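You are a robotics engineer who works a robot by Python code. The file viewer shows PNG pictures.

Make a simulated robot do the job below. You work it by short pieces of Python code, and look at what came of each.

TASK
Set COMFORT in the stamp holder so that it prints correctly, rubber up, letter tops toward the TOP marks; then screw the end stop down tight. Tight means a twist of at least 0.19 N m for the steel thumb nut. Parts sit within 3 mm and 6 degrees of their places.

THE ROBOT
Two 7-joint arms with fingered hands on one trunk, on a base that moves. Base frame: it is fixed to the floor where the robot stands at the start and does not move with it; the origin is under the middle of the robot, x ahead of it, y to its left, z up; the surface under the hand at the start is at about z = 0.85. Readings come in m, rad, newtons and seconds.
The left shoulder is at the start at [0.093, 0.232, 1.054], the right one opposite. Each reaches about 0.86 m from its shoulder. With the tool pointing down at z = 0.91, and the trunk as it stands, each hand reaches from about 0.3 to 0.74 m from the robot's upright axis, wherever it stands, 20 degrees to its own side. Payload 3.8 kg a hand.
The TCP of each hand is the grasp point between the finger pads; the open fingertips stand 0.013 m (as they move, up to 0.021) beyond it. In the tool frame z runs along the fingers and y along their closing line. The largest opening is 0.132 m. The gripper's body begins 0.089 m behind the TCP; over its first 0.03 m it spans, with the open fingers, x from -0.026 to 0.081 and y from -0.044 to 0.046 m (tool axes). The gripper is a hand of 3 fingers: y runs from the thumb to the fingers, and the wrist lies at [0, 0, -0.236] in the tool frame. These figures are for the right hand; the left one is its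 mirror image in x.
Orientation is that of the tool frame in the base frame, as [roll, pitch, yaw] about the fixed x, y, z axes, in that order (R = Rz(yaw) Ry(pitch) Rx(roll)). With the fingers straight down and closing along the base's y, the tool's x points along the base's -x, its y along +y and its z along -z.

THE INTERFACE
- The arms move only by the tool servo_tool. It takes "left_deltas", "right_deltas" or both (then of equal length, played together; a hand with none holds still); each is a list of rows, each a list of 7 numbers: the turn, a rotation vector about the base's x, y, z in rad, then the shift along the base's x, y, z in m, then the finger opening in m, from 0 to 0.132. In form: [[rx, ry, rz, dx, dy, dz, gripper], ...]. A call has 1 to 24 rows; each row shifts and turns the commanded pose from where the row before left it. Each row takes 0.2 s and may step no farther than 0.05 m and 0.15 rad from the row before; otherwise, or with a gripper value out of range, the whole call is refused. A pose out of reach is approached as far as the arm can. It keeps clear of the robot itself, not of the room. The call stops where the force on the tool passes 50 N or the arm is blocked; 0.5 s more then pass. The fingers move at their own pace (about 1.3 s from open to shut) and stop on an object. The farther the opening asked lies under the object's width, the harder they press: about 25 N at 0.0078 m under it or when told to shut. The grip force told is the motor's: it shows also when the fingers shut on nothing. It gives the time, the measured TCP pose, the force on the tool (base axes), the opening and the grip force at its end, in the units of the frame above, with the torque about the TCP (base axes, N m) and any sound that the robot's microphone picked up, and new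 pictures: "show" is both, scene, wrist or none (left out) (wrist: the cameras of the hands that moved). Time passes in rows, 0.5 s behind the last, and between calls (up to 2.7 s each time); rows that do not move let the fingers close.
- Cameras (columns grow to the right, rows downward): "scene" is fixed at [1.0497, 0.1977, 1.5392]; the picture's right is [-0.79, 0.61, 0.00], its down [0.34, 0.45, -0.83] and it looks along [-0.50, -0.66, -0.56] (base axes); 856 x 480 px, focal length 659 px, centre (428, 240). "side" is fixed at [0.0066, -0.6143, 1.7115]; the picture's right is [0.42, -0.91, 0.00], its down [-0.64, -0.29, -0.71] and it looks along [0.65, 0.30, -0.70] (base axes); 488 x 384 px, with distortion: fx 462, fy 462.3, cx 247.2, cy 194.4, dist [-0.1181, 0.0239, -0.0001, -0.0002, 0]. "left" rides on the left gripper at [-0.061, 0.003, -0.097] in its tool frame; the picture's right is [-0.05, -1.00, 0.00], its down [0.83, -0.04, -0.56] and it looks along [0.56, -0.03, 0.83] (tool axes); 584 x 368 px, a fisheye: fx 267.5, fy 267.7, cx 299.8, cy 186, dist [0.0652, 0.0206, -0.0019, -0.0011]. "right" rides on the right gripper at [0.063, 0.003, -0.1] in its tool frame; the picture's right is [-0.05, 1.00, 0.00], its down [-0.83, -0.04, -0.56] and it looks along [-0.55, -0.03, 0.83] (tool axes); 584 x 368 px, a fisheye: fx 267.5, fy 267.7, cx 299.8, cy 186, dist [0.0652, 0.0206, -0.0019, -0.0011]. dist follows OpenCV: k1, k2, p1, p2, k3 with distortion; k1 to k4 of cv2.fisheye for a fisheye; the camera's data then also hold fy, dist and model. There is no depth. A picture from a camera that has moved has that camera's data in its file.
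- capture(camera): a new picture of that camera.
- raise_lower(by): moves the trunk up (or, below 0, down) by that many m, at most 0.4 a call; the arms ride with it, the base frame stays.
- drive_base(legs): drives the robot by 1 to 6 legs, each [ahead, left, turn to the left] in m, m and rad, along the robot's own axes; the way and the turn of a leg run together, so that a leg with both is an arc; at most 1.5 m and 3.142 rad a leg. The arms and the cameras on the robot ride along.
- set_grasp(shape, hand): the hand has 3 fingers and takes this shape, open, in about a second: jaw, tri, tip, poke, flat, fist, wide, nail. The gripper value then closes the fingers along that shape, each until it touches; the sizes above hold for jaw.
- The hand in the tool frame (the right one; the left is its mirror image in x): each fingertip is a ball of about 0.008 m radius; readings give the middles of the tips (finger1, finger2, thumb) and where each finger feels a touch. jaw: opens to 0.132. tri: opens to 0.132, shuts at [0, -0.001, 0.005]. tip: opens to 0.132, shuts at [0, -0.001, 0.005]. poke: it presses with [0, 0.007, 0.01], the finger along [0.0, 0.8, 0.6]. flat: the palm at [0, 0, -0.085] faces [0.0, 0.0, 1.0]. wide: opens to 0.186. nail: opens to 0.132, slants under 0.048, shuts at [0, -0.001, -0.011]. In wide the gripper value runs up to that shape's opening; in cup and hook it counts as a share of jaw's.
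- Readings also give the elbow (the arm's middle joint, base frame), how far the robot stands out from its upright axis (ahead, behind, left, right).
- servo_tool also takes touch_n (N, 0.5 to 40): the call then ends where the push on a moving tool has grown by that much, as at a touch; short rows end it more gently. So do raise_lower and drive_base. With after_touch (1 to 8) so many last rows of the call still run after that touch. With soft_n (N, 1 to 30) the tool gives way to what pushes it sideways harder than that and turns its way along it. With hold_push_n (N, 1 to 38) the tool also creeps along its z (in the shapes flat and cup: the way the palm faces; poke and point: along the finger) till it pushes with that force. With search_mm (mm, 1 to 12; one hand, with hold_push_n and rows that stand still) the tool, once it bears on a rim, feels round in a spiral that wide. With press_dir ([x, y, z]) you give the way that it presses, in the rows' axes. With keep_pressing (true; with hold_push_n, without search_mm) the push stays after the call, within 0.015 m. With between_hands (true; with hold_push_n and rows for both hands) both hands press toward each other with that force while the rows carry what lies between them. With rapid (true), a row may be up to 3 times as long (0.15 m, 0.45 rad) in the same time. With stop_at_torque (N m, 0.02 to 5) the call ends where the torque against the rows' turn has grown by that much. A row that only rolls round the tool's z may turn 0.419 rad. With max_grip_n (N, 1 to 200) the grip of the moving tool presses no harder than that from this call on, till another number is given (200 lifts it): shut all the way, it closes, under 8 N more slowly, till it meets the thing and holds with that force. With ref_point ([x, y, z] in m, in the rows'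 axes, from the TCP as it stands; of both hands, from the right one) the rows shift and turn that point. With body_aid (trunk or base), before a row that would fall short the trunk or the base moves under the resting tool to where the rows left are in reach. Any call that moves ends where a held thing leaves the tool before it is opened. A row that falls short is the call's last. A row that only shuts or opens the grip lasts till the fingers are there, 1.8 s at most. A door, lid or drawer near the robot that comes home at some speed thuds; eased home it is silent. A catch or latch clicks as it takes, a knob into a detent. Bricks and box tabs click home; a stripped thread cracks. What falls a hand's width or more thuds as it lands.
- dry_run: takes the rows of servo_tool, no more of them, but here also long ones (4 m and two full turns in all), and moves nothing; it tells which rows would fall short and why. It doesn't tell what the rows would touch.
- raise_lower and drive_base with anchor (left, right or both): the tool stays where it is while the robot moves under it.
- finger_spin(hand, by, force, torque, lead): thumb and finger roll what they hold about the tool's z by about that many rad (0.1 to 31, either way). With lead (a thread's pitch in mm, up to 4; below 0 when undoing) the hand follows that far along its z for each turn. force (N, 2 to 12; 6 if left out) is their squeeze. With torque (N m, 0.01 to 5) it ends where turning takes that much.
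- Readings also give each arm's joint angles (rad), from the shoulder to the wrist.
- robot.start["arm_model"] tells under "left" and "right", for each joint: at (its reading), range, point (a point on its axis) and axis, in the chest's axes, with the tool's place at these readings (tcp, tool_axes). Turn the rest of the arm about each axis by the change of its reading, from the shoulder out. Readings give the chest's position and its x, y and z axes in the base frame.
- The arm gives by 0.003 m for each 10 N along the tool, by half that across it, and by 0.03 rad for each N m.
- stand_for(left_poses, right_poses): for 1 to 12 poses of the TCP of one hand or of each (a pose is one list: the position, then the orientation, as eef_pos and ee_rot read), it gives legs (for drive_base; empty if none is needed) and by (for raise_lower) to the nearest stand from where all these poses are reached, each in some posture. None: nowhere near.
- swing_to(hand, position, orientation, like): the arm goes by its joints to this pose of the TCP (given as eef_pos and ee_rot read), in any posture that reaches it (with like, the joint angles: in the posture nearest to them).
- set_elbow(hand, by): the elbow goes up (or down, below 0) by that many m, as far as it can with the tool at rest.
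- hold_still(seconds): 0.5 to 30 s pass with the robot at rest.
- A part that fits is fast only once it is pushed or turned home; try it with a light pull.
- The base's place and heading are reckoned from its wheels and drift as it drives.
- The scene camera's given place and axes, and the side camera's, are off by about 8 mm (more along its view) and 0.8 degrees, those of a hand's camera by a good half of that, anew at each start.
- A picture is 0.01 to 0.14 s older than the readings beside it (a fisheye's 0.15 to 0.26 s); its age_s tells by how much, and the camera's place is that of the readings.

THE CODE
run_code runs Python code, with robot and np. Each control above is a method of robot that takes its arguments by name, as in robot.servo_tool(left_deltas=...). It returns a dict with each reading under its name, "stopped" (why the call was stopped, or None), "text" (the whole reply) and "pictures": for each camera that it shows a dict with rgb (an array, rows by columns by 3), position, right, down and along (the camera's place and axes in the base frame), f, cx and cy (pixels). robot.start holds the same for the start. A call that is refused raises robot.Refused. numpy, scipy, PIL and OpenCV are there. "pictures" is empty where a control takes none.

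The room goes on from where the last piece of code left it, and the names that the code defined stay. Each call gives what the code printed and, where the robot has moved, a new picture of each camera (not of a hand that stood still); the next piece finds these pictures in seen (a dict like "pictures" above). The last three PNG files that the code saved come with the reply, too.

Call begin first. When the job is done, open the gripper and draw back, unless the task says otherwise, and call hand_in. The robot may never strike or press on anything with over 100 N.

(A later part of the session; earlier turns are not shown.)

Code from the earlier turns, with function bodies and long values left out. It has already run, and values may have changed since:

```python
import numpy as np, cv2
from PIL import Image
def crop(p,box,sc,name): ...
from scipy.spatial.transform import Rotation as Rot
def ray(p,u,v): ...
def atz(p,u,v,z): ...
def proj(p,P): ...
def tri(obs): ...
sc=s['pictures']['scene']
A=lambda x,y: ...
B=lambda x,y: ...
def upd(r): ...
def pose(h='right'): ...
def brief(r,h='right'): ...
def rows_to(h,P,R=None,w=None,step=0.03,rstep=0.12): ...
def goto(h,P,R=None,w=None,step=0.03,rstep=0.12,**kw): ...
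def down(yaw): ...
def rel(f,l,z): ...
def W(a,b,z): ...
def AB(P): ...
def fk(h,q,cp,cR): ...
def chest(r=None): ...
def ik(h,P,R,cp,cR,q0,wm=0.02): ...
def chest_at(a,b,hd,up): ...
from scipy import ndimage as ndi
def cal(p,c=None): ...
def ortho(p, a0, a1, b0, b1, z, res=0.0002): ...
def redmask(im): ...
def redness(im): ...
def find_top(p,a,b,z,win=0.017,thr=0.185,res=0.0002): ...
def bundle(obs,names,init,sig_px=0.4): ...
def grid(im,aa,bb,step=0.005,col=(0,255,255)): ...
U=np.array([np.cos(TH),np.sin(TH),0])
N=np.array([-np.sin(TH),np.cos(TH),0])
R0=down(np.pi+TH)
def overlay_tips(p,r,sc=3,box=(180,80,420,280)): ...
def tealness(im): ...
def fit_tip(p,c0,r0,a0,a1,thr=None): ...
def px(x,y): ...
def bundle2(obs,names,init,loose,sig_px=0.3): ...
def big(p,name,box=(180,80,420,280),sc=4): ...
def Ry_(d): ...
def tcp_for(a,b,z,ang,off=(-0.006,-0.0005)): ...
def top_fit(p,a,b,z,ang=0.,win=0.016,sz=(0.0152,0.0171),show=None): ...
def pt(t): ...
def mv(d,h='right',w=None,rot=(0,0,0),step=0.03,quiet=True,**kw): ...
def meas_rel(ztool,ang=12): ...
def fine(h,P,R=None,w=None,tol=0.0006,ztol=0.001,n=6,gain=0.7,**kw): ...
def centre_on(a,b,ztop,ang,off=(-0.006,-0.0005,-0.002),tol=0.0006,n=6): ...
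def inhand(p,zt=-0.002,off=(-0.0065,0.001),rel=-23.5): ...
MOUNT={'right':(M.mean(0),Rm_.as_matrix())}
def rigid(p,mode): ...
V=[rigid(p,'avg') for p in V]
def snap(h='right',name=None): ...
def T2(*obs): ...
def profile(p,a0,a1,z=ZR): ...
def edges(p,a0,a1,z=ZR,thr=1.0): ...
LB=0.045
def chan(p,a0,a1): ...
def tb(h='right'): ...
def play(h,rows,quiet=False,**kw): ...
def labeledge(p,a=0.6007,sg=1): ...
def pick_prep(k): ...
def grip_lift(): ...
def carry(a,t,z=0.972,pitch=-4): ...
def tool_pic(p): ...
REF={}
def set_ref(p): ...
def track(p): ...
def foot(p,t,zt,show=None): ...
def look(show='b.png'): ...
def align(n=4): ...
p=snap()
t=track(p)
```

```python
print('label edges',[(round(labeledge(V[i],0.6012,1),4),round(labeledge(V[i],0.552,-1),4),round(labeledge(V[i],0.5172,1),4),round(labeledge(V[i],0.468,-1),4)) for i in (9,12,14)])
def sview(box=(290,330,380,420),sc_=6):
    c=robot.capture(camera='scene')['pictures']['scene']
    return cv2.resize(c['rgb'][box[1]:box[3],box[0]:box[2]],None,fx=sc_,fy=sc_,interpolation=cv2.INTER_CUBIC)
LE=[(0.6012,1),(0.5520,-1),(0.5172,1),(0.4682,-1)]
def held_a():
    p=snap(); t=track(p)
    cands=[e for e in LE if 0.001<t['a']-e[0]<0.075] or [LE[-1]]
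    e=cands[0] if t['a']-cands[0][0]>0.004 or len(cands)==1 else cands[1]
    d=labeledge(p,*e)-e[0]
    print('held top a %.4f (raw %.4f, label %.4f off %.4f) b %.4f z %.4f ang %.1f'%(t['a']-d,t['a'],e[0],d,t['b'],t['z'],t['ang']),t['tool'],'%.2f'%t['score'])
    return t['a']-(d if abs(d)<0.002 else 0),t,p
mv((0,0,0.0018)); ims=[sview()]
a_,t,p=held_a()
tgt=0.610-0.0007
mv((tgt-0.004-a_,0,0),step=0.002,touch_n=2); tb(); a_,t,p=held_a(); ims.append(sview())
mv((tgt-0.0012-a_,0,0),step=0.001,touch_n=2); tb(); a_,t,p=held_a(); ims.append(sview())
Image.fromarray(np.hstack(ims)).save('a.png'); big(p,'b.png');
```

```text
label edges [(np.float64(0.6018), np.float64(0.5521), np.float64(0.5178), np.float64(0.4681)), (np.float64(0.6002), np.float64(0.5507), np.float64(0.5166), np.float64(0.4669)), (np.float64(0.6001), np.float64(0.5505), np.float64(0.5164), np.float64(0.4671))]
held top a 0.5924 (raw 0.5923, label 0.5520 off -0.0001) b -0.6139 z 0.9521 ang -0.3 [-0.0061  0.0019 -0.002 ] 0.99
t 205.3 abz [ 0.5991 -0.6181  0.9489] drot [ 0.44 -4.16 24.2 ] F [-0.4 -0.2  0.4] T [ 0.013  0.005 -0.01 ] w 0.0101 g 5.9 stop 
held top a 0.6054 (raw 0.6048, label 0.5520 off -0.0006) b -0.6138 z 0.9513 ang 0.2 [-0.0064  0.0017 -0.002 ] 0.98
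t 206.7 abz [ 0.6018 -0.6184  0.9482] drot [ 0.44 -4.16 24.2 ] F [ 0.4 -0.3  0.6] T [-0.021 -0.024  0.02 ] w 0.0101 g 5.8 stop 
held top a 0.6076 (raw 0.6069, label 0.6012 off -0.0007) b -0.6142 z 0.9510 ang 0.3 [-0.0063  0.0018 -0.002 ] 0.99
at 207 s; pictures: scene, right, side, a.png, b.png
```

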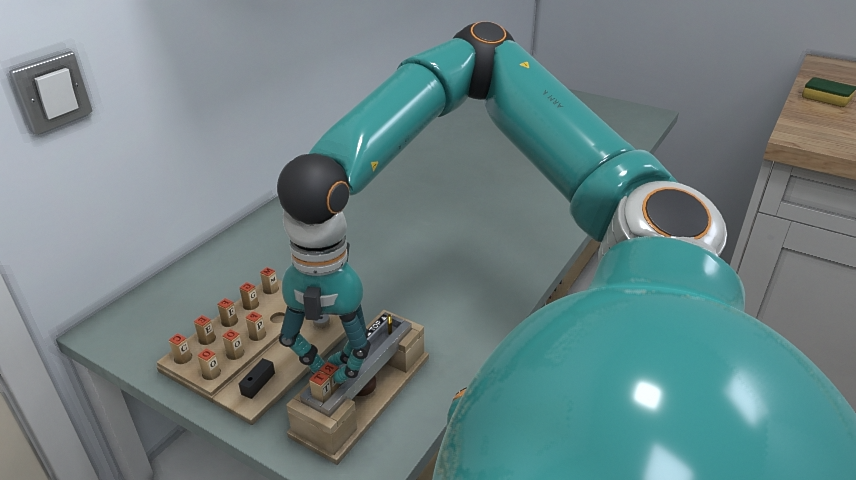

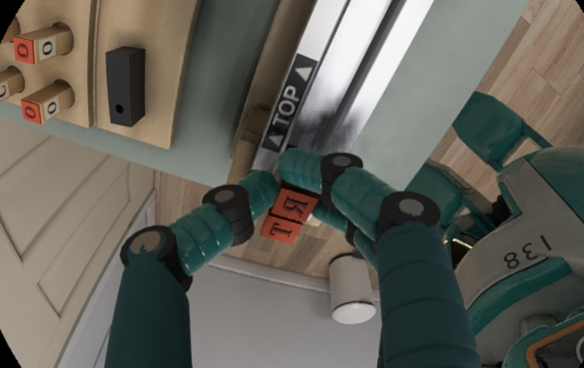

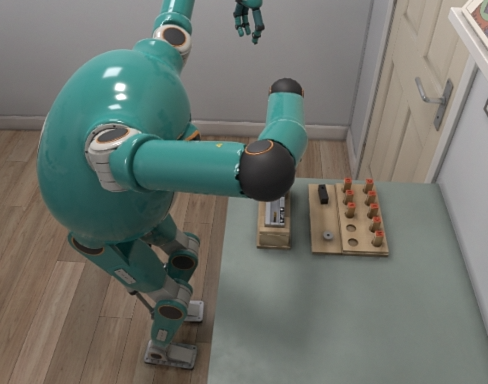

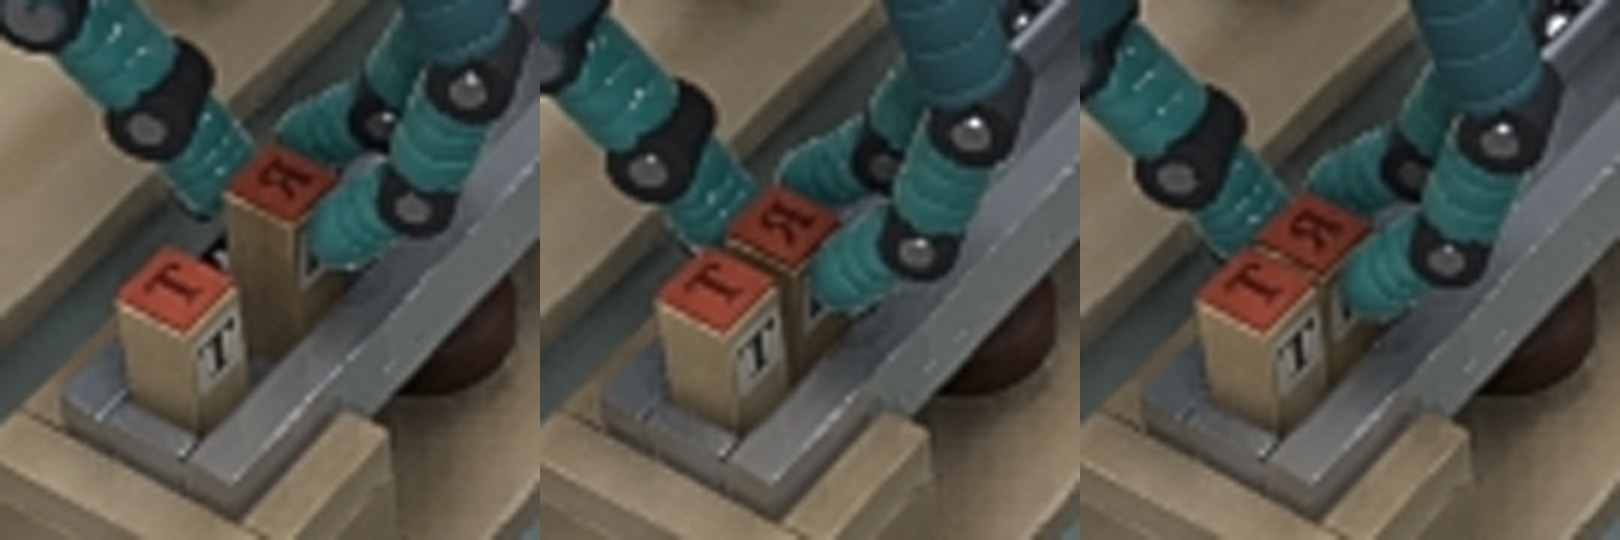

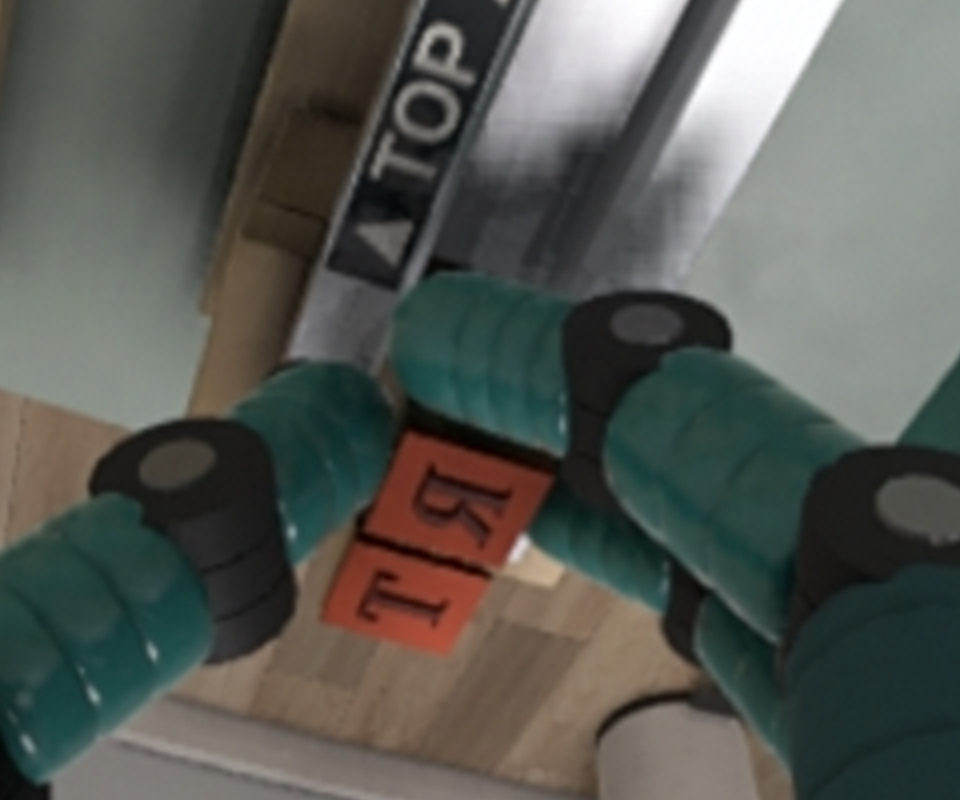

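```python
def shift(i0,i1,box):
    x0,y0,x1,y1=box; a=i0[y0:y1,x0:x1].astype(np.float32); b=i1[y0-20:y1+20,x0-20:x1+20].astype(np.float32)
    m=cv2.matchTemplate(b,a,cv2.TM_CCOEFF_NORMED); _,v,_,l=cv2.minMaxLoc(m); return (l[0]-20)/6,(l[1]-20)/6,round(v,2)
print([shift(ims[0],i,(112,270,200,345)) for i in ims])
print('scene px per mm of a',proj(sc,W(0.627,-0.614,0.952))-proj(sc,W(0.626,-0.614,0.952)))
Image.fromarray(grid(*ortho(cal(p),0.585,0.645,-0.632,-0.595,0.9515,0.00007))).save('a.png')
```

```text
[(0.0, 0.0, 1.0), (0.0, 0.0, 0.99), (0.0, 0.0, 0.97)]
scene px per mm of a [[-0.5135  0.5408]]
at 207 s; pictures: a.png
```

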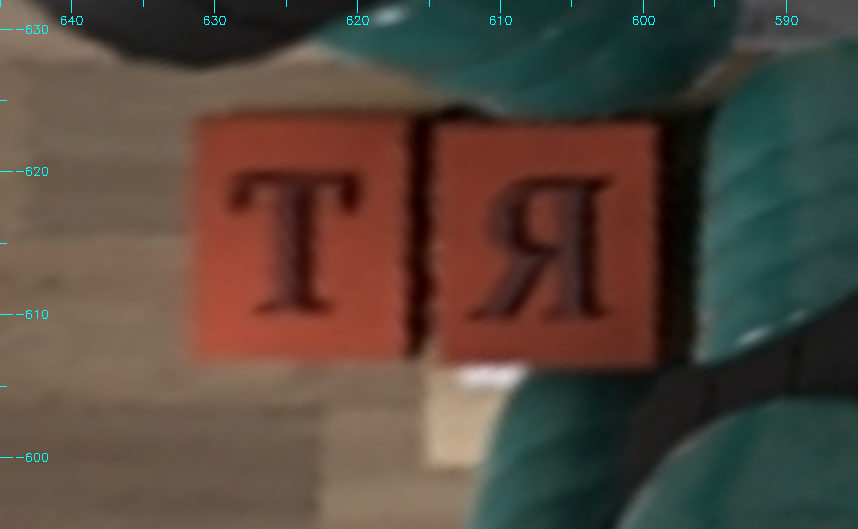

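```python
print('foot edge now',AB(atz(cal(p),*px(445,260),0.9065)),'top',t['a'])
mv((0,0,0.0015)); tb(); a_,t,p=held_a()
i2=big(p,None,(260,130,340,250),6); ims=[ims[0],sview()]
mv((0.6092-a_,0,0),step=0.001,touch_n=2); tb(); a_,t,p=held_a(); ims.append(sview())
print([shift(ims[0],i,(112,270,200,345)) for i in ims])
Image.fromarray(np.hstack([i2,big(p,None,(260,130,340,250),6)])).save('b.png')
Image.fromarray(grid(*ortho(cal(p),0.585,0.645,-0.632,-0.595,0.9515,0.00007))).save('a.png')
```

```text
foot edge now [ 0.6022 -0.6192  0.9065] top 0.606930705446138
t 207.7 abz [ 0.602  -0.6187  0.951 ] drot [ 0.44 -4.16 24.2 ] F [ 0.6 -0.5 -1.2] T [ 0.028 -0.012 -0.02 ] w 0.0101 g 6.2 stop 
held top a 0.6077 (raw 0.6070, label 0.6012 off -0.0007) b -0.6139 z 0.9526 ang 0.2 [-0.0061  0.0019 -0.002 ] 0.99
t 209.1 abz [ 0.6037 -0.6182  0.9506] drot [ 0.44 -4.16 24.2 ] F [-0.5  0.1 -0.1] T [ 0.018 -0.008 -0.01 ] w 0.0101 g 6.3 stop 
held top a 0.6083 (raw 0.6075, label 0.6012 off -0.0007) b -0.6137 z 0.9529 ang 0.2 [-0.0062  0.0018 -0.002 ] 0.99
[(0.0, 0.0, 1.0), (-0.3333333333333333, 0.3333333333333333, 0.94), (-0.3333333333333333, 0.6666666666666666, 0.92)]
at 210 s; pictures: scene, side, b.png, a.png
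```

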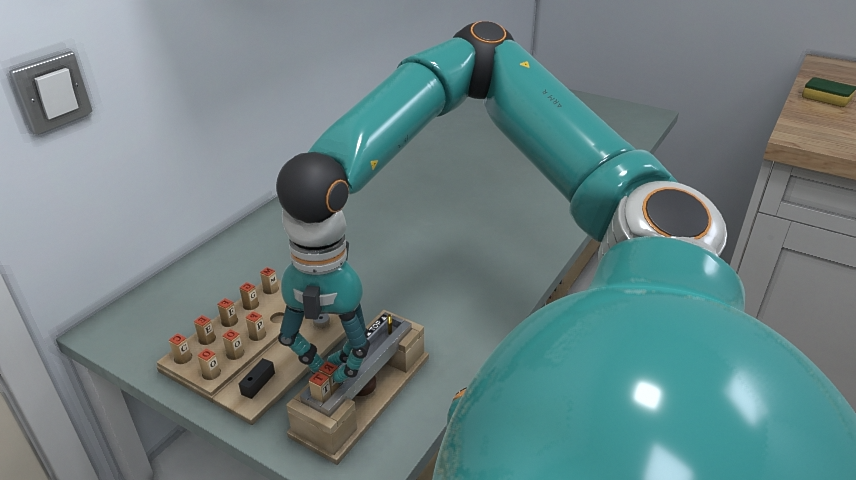

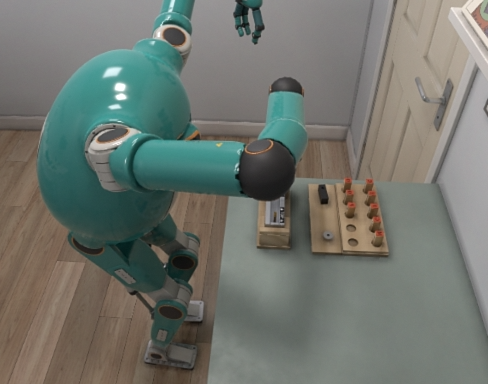

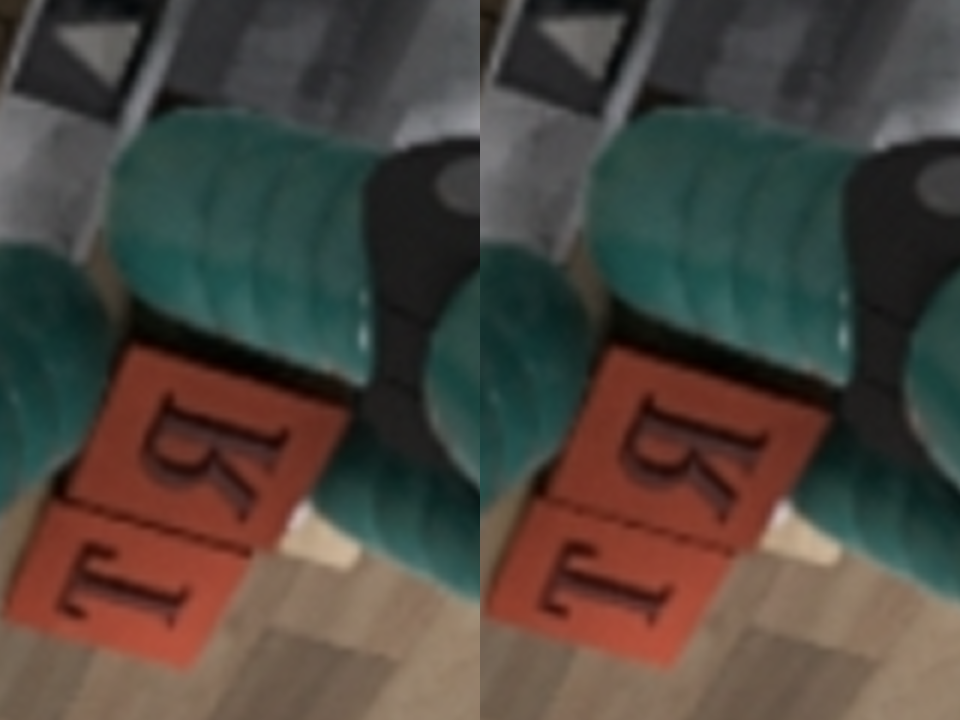

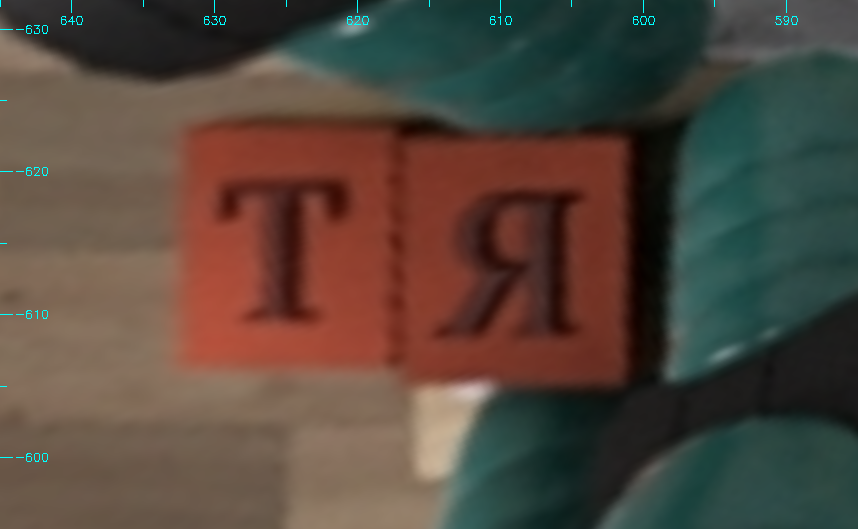

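```python
def seat_release():
    r=mv((0,0,-0.006),step=0.001,touch_n=1.3); tb()
    a_,t,p=held_a()
    play('right',[[0,0,0,0,0,0,0.034]],quiet=True)
    r=mv((0,0,0.035),step=0.007,touch_n=4); tb()
def inspect(n,a=None):
    a=a or 0.634-0.008*n+0.052
    goto('right',W(a,-0.620,0.990),R0,0.06,quiet=True)
    p=snap(); d=np.mean([labeledge(p,*e)-e[0] for e in LE if 0.0<e[0]-(a-0.075)<0.06] or [0])
    im=grid(*ortho(cal(p),0.47,0.65,-0.635,-0.592,0.9515,0.000125))
    print('label off',d,'cam',AB(cal(p)['position']))
    return p,im
seat_release()
p,im=inspect(2); Image.fromarray(im).save('a.png')
i=sview(); print(shift(ims[0],i,(112,270,200,345))); Image.fromarray(i).save('b.png')
```

```text
t 211.0 abz [ 0.6036 -0.618   0.9487] drot [ 0.44 -4.16 24.2 ] F [0.1 0.4 1.3] T [ 0.005 -0.013 -0.02 ] w 0.0101 g 6.1 stop stopped in row 4 (right hand): the force on the tool changed by as much as 
held top a 0.6090 (raw 0.6090, label 0.6012 off 0.0000) b -0.6142 z 0.9512 ang -0.2 [-0.0066  0.0017 -0.002 ] 0.98
t 214.9 abz [ 0.6034 -0.6184  0.9857] drot [ 0.44 -4.16 24.2 ] F [ 0.2 -0.2  0. ] T [ 0.009 -0.004 -0.02 ] w 0.0333 g 0.1 stop 
label off 0.00035000000000040554 cam [ 0.604  -0.6125  1.0845]
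(-3.3333333333333335, 3.3333333333333335, 0.17)
at 217 s; pictures: scene, right, side, a.png, b.png
```

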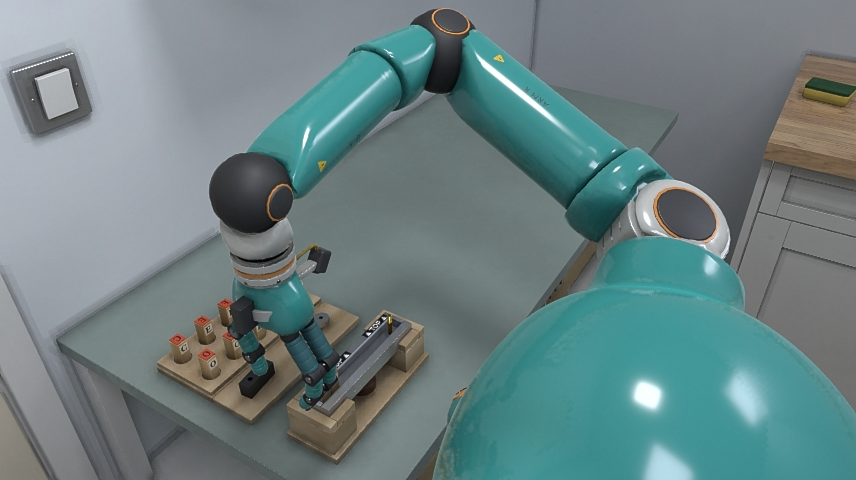

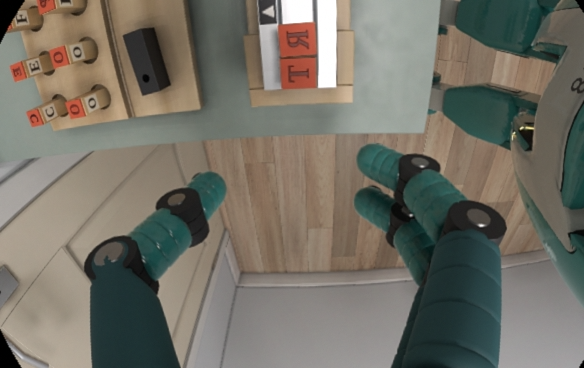

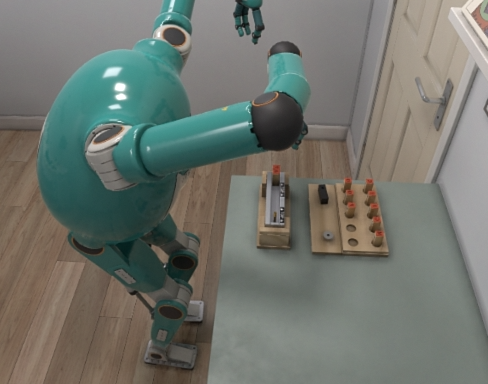

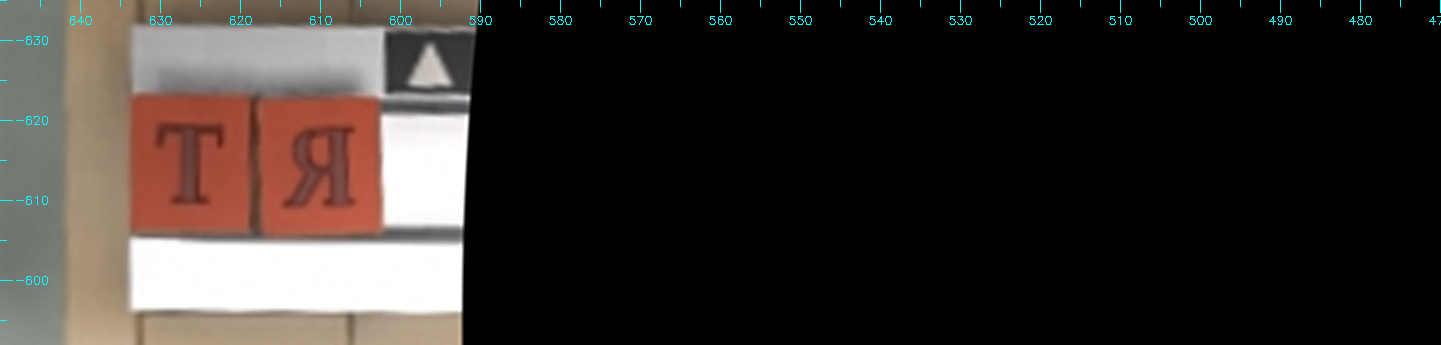

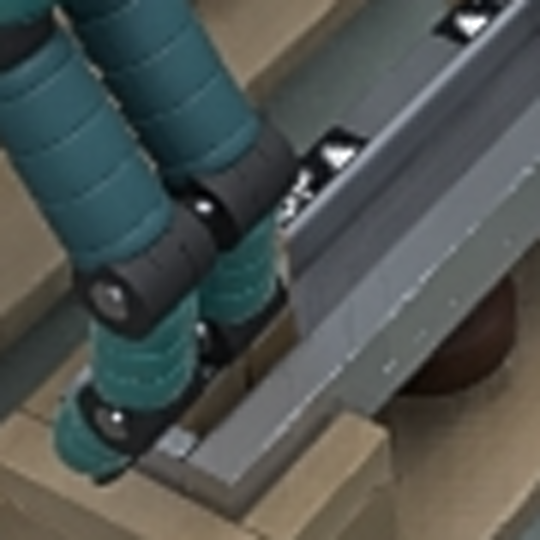

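```python
pick_prep('O2'); t=grip_lift(); set_ref(V[-1]); t=track(V[-1])
carry(0.579,t)
p,t,ft,c=align(); big(p,'c.png');
```

```text
a 0.5940 b -0.8004 ang -0.2 w 15.6 h 16.8 tool [-0.0055  0.0026  0.0244] [ 0.3 -0.6  0.2 -0.3]
t 222.2 abz [ 0.5875 -0.8057  0.9034] drot [-0.18  0.14 22.  ] F [-0.1 -0.9  0.8] T [-0.041  0.006  0.02 ] w 0.0348 g 0.0 stop 
a 0.5939 b -0.8006 ang -0.1 w 16.3 h 17.2 tool [-0.0063  0.0019 -0.0009] [ 5.2 -0.4 -0.4  0.4]
a 0.5934 b -0.8026 ang -2.5 w 16.9 h 17.5 tool [-0.0051  0.0003 -0.002 ] [ 4.8 -2.6 -6.6  2.6]
rel -24.393477020541425 [None, [-0.0088, 0.0091, 0.0054], [-0.0031, -0.0087, 0.0031]]
t 226.7 abz [ 0.5889 -0.8054  0.9039] drot [-0.29  0.12 22.  ] F [1.1 0.4 0.3] T [-0.011  0.026  0.   ] w 0.0104 g 6.7 stop 
t 229.0 abz [ 0.5904 -0.8052  0.9989] drot [-0.41  0.1  21.88] F [0.3 0.6 0.6] T [ 0.    0.   -0.01] w 0.0104 g 6.5 stop 
a 0.5942 b -0.8025 ang -2.5 w 15.8 h 17.6 tool [-0.0046  0.0005 -0.002 ] [-0.  -0.  -6.2  3.2]
rel -24.405236424501418 [None, [-0.0092, 0.0078, 0.0051], [-0.0026, -0.0083, 0.0034]]
t 233.9 abz [ 0.5769 -0.6162  0.9698] drot [-0.93 -4.04 24.45] F [0.4 0.4 0. ] T [ 0.009 -0.004 -0.01 ] w 0.0099 g 6.0 stop 
top a 0.5802 b -0.6137 ang -1.7 | foot centre a 0.5852 b -0.6131 z 0.9274 | channel [-0.6141 -0.6137 -0.6141] tool [-0.0045  0.0001 -0.002 ] score 0.99
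top a 0.5806 b -0.6147 ang -0.3 | foot centre a 0.5860 b -0.6144 z 0.9276 | channel [-0.6145 -0.6139 -0.6143] tool [-0.0045  0.0001 -0.002 ] score 0.99
at 235 s; pictures: scene, right, side, a.png, b.png, c.png
```

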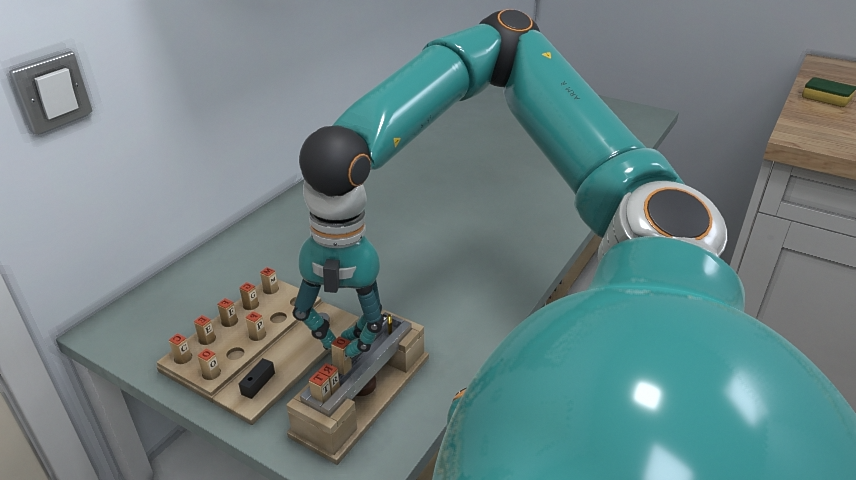

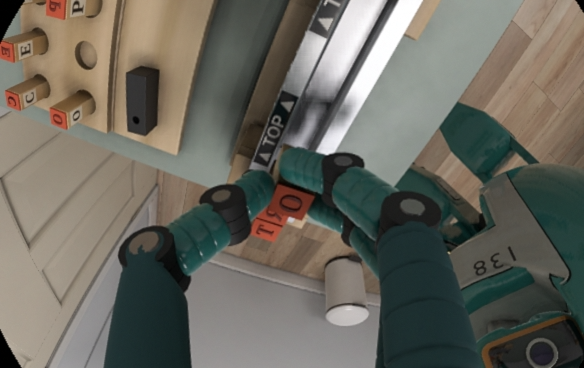

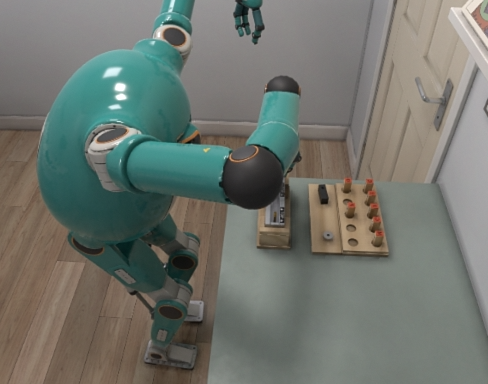

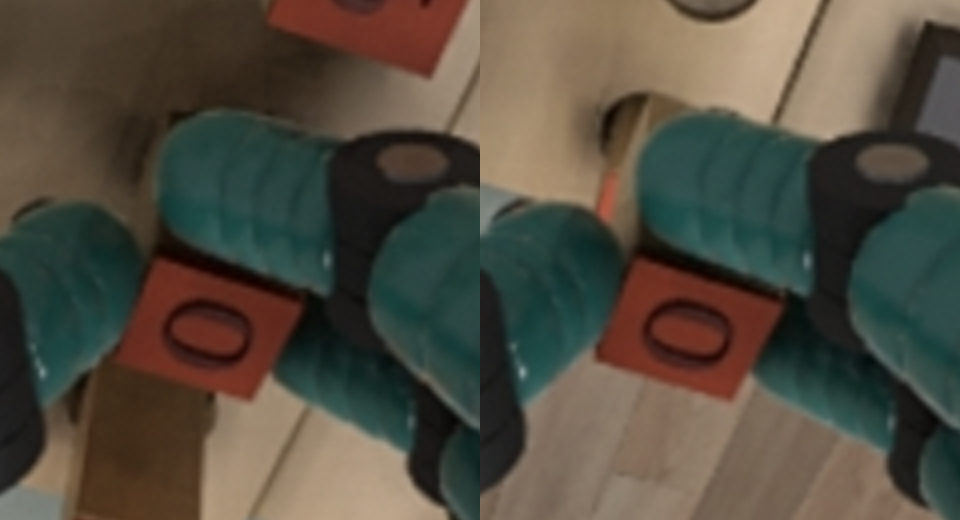

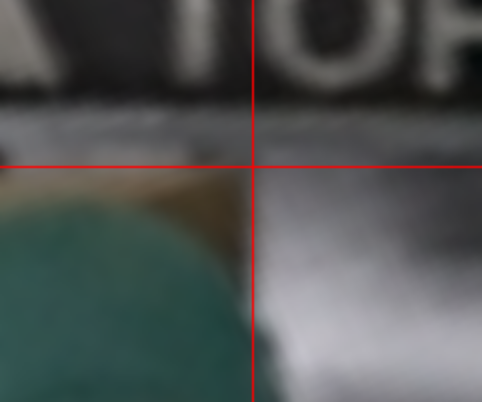

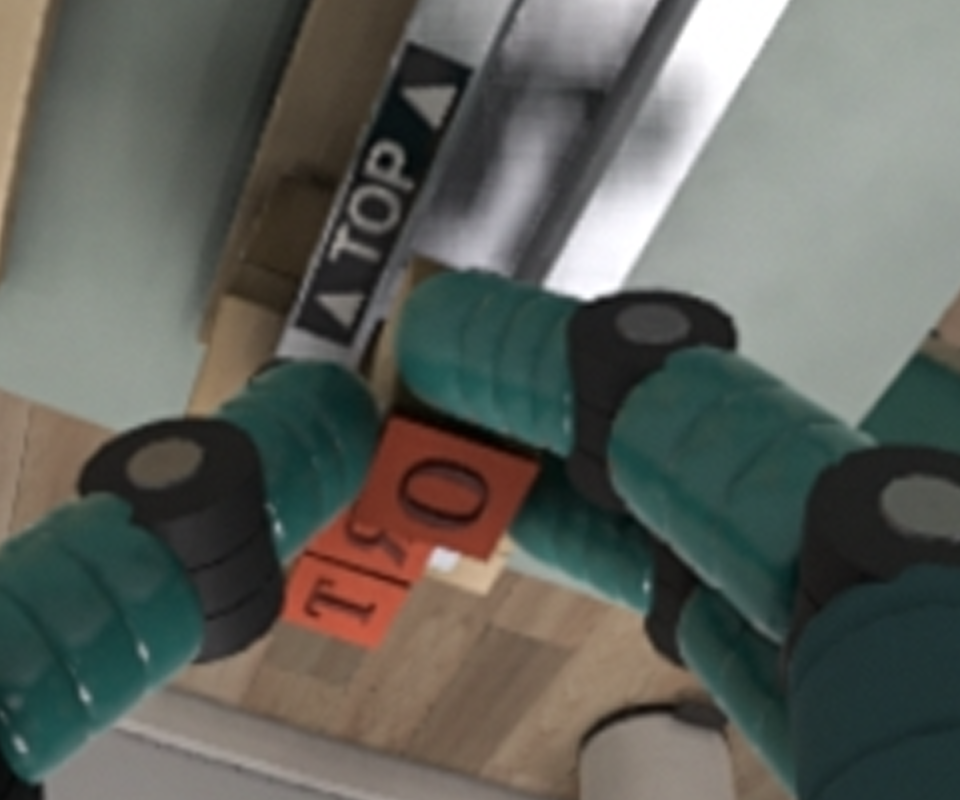

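```python
def insert(tgt):
    r=mv((0,0,-0.016),step=0.002,touch_n=2.0); tb()
    assert not r['stopped'],'met something early'
    r=mv((0,0,-0.010),step=0.001,touch_n=1.6); tb()
    assert pose()[0][2]<0.9525,'not on the floor'
    mv((0,0,0.003)); a_,t,p=held_a()
    for stop,st in ((0.0035,0.002),(0.0013,0.001)):
        if tgt-stop-a_>0.0005:
            mv((tgt-stop-a_,0,np.clip(0.9535-t['z'],-0.001,0.0015)),step=st,touch_n=2); a_,t,p=held_a()
    if tgt-a_>0.0022:
        mv((tgt-0.0013-a_,0,0),step=0.001,touch_n=2); a_,t,p=held_a()
    r=mv((0,0,-0.006),step=0.001,touch_n=1.2); tb(); a_,t,p=held_a()
    Image.fromarray(grid(*ortho(cal(p),tgt-0.02,tgt+0.05,-0.632,-0.595,0.9515,0.00007))).save('a.png')
    big(p,'b.png')
    return a_,t,p
insert(0.5936);
```

```text
t 237.3 abz [ 0.5766 -0.6161  0.9536] drot [-1.35 -4.05 25.98] F [ 0.5 -1.  -0.7] T [ 0.    0.   -0.01] w 0.0099 g 6.3 stop 
t 239.5 abz [ 0.5783 -0.6164  0.9493] drot [-1.35 -4.05 25.98] F [-0.2 -0.4  0.6] T [ 0.018 -0.008 -0.02 ] w 0.01 g 5.8 stop stopped in row 8 (right hand): the force on the tool changed by as much as 
held top a 0.5825 (raw 0.5817, label 0.5520 off -0.0008) b -0.6139 z 0.9542 ang 0.2 [-0.0049 -0.0002 -0.002 ] 0.99
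held top a 0.5880 (raw 0.5878, label 0.5520 off -0.0002) b -0.6144 z 0.9528 ang 0.3 [-0.0051 -0.0003 -0.002 ] 0.99
held top a 0.5919 (raw 0.5907, label 0.5520 off -0.0012) b -0.6146 z 0.9522 ang -0.2 [-0.0051 -0.0003 -0.002 ] 0.99
t 245.4 abz [ 0.5881 -0.6153  0.9493] drot [-1.35 -4.05 25.98] F [-0.1 -0.5 -0.7] T [ 0.005 -0.013  0.01 ] w 0.0099 g 5.9 stop stopped in row 5 (right hand): the force on the tool changed by as much as 
held top a 0.5927 (raw 0.5926, label 0.5520 off -0.0001) b -0.6134 z 0.9516 ang 0.3 [-0.0054 -0.0004 -0.002 ] 0.99
at 246 s; pictures: scene, right, side, a.png, b.png
```

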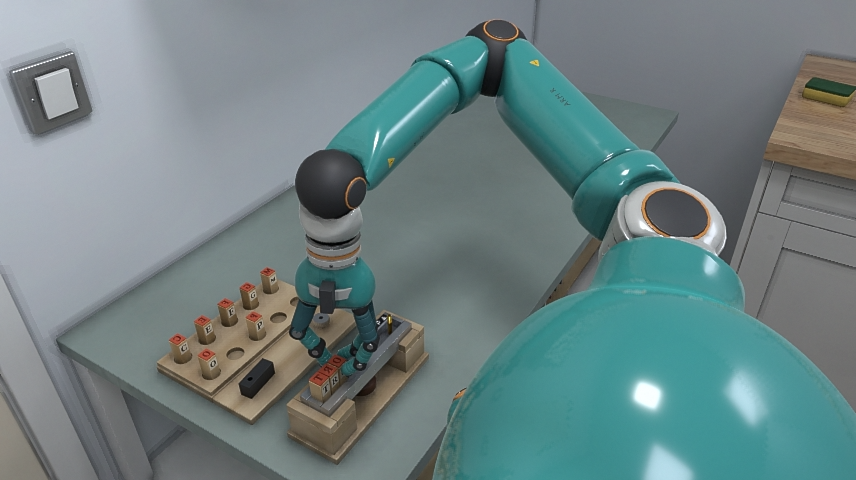

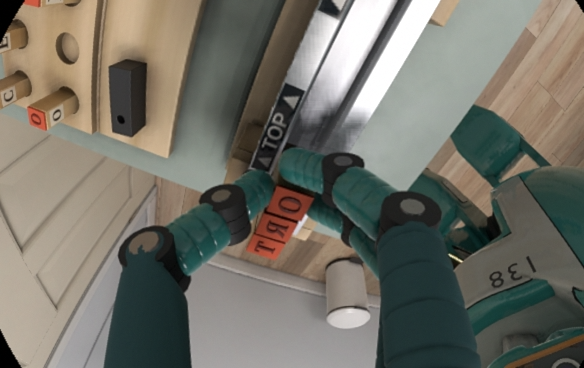

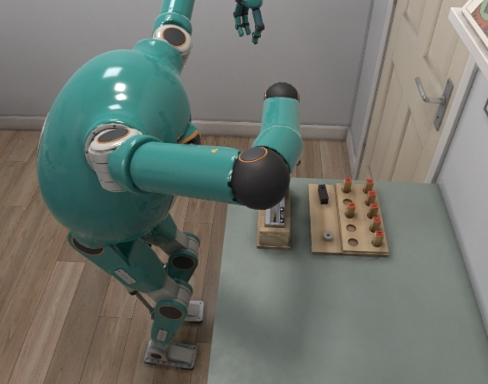

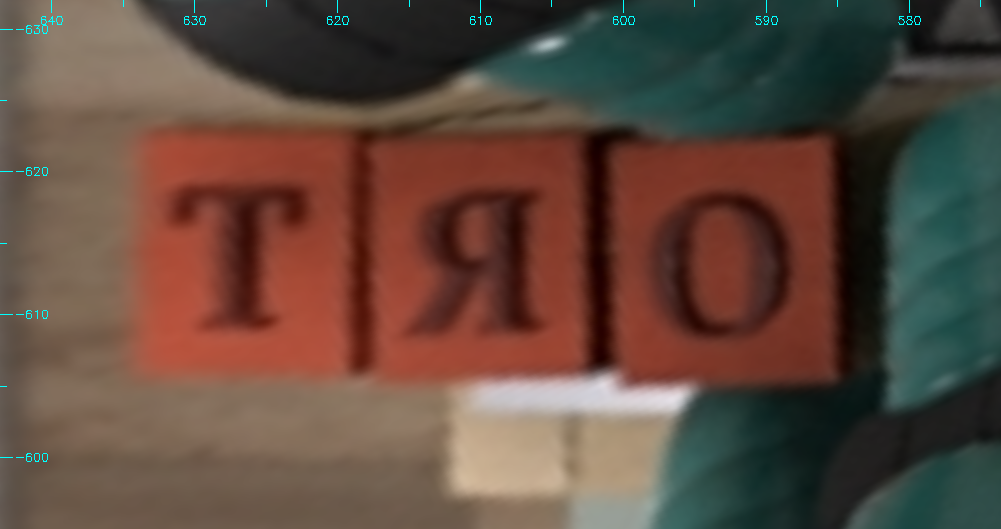

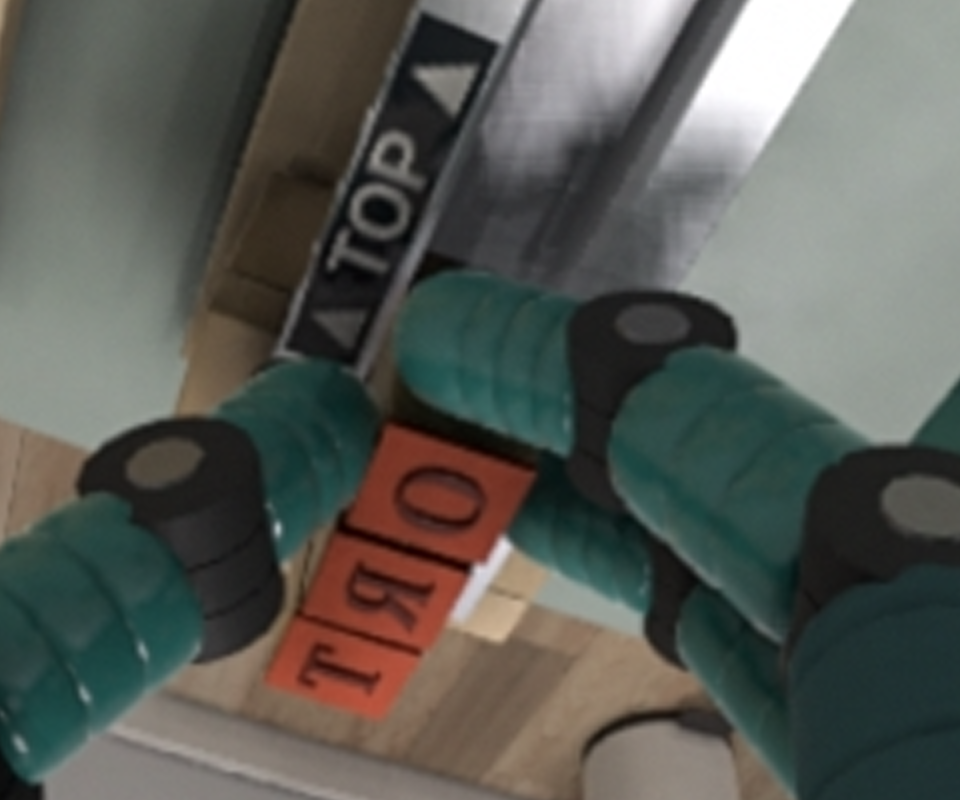

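```python
def release():
    play('right',[[0,0,0,0,0,0,0.034]],quiet=True)
    r=mv((0,0,0.035),step=0.007,touch_n=4); tb()
release()
p,im=inspect(3,0.65); Image.fromarray(im).save('d.png')
pick_prep('F'); t=grip_lift(); set_ref(V[-1]); t=track(V[-1])
carry(0.563,t)
p,t,ft,c=align()
Image.fromarray(np.hstack([np.array(Image.open('a.png'))[:402],np.array(Image.open('b.png'))[:402]])).save('e.png'); Image.open('d.png').save('f.png'); big(p,'c.png');
```

```text
t 249.1 abz [ 0.5855 -0.6191  0.984 ] drot [-1.46 -4.08 25.98] F [-1.1 -0.2 -0.1] T [-0.002 -0.032  0.   ] w 0.0341 g 0.1 stop 
label off -0.0009999999999994458 cam [ 0.5854 -0.6099  1.0857]
a 0.5495 b -0.8571 ang -0.1 w 15.7 h 16.9 tool [-0.0051  0.0008  0.0217] [-0.   0.   0.4 -1.3]
t 257.1 abz [ 0.5447 -0.8619  0.9051] drot [ 0.1   0.25 22.05] F [-0.5 -0.4  0.3] T [-0.021 -0.024  0.04 ] w 0.034 g 0.1 stop 
a 0.5497 b -0.8571 ang -0.2 w 16.2 h 17.2 tool [-0.0061  0.0023 -0.0016] [ 3.9 -0.1  0.1 -0.5]
a 0.5492 b -0.8566 ang -0.8 w 16.4 h 17.6 tool [-0.006   0.0018 -0.002 ] [ 4.6  1.9 -8.3 -1.7]
rel -22.986947830806635 [None, [-0.0084, 0.0098, 0.0051], [-0.0031, -0.0065, 0.0042]]
t 265.5 abz [ 0.5446 -0.8605  0.903 ] drot [ 0.03  0.3  22.23] F [ 0.  -0.8  0.2] T [ 0.005 -0.013  0.   ] w 0.0092 g 6.2 stop 
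t 268.0 abz [ 0.543  -0.8608  0.998 ] drot [ 0.11  0.2  22.17] F [-0.1  0.6 -0.7] T [ 0.019  0.046 -0.03 ] w 0.0085 g 6.2 stop 
a 0.5479 b -0.8573 ang -2.1 w 15.9 h 17.8 tool [-0.0056  0.0015 -0.002 ] [-0.2  1.5 -7.3  0.4]
rel -24.220143104928795 [None, [-0.0082, 0.0095, 0.0052], [-0.0034, -0.0071, 0.0042]]
t 273.5 abz [ 0.5588 -0.6178  0.9722] drot [-0.85 -4.14 24.39] F [ 0.1 -0.2  1. ] T [ 0.009 -0.004  0.   ] w 0.0082 g 6.2 stop 
top a 0.5629 b -0.6145 ang -0.4 | foot centre a 0.5681 b -0.6149 z 0.9287 | channel [-0.6145 -0.6139 -0.6142] tool [-0.0057  0.0011 -0.002 ] score 0.99
at 274 s; pictures: scene, right, side, e.png, f.png, c.png
```

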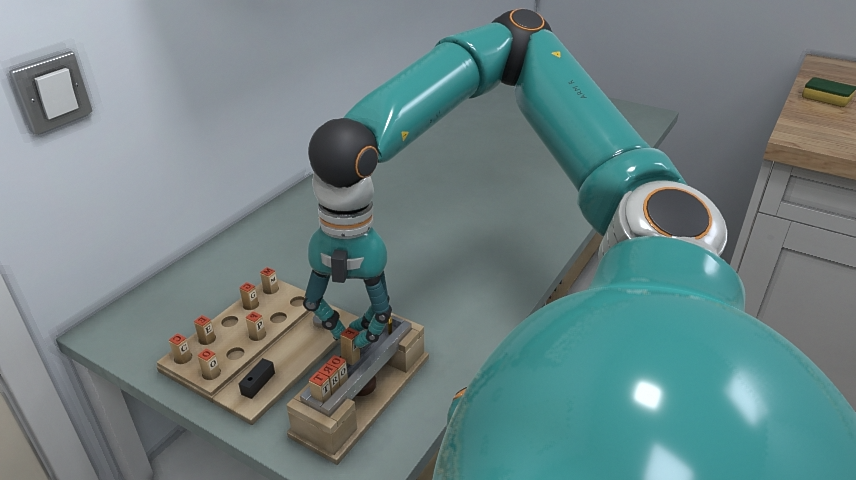

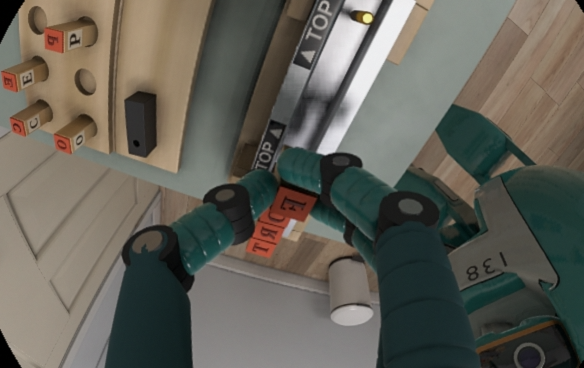

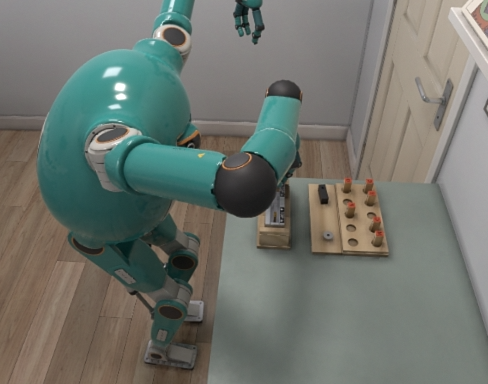

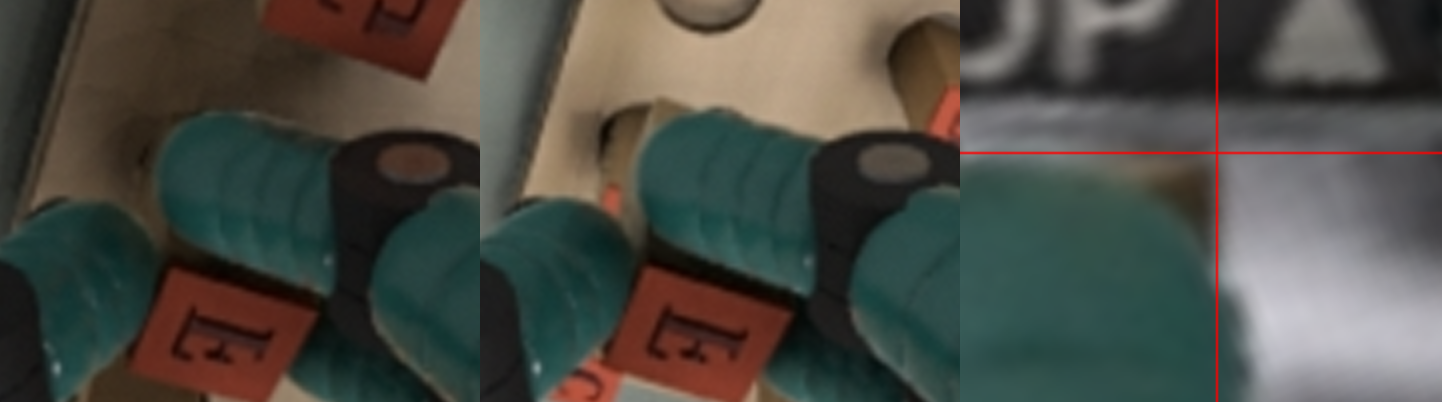

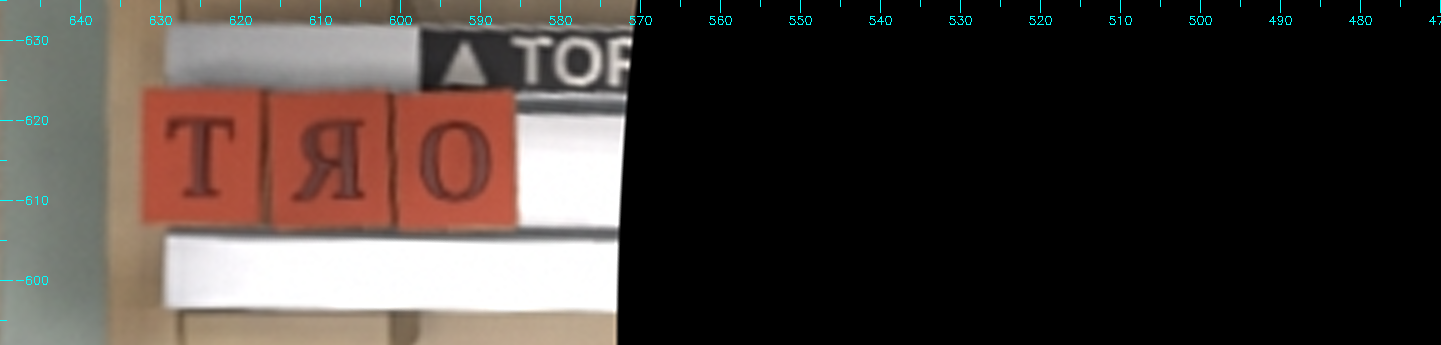

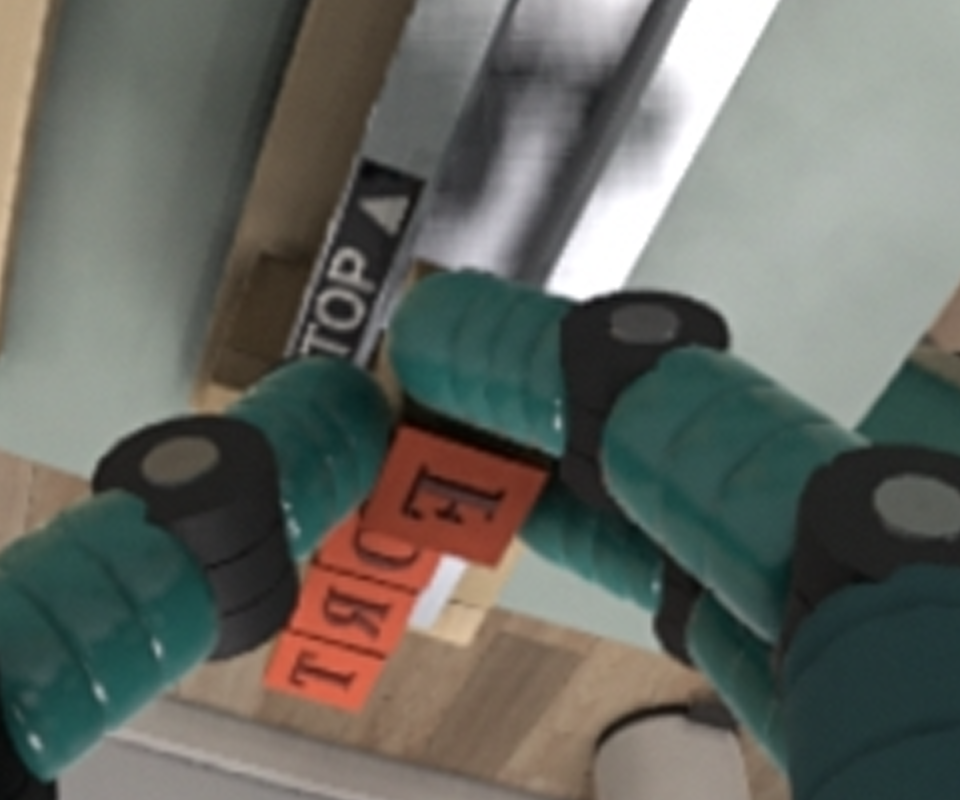

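```python
insert(0.5777);
```

```text
t 276.0 abz [ 0.5599 -0.6176  0.9559] drot [-0.85 -4.14 24.39] F [0.  0.  0.1] T [-0.03 -0.02 -0.01] w 0.0076 g 5.8 stop 
t 278.2 abz [ 0.5592 -0.617   0.949 ] drot [-0.85 -4.14 24.39] F [ 0.5 -0.   0.5] T [ 0.    0.   -0.01] w 0.0076 g 6.2 stop stopped in row 8 (right hand): the force on the tool changed by as much as 
held top a 0.5637 (raw 0.5637, label 0.5520 off 0.0001) b -0.6159 z 0.9555 ang -1.9 [-0.0056  0.0008 -0.002 ] 0.99
held top a 0.5757 (raw 0.5751, label 0.5520 off -0.0005) b -0.6147 z 0.9546 ang -0.9 [-0.0058  0.0007 -0.002 ] 0.99
held top a 0.5760 (raw 0.5759, label 0.5520 off -0.0001) b -0.6152 z 0.9535 ang -1.9 [-0.0058  0.0007 -0.002 ] 0.99
t 284.0 abz [ 0.5716 -0.6175  0.9497] drot [-0.85 -4.14 24.39] F [-0.2  0.1  1. ] T [-0.005  0.013  0.   ] w 0.0076 g 6.0 stop stopped in row 5 (right hand): the force on the tool changed by as much as 
held top a 0.5768 (raw 0.5763, label 0.5520 off -0.0005) b -0.6140 z 0.9516 ang -1.3 [-0.0062  0.0007 -0.002 ] 0.99
at 285 s; pictures: scene, right, side, a.png, b.png
```

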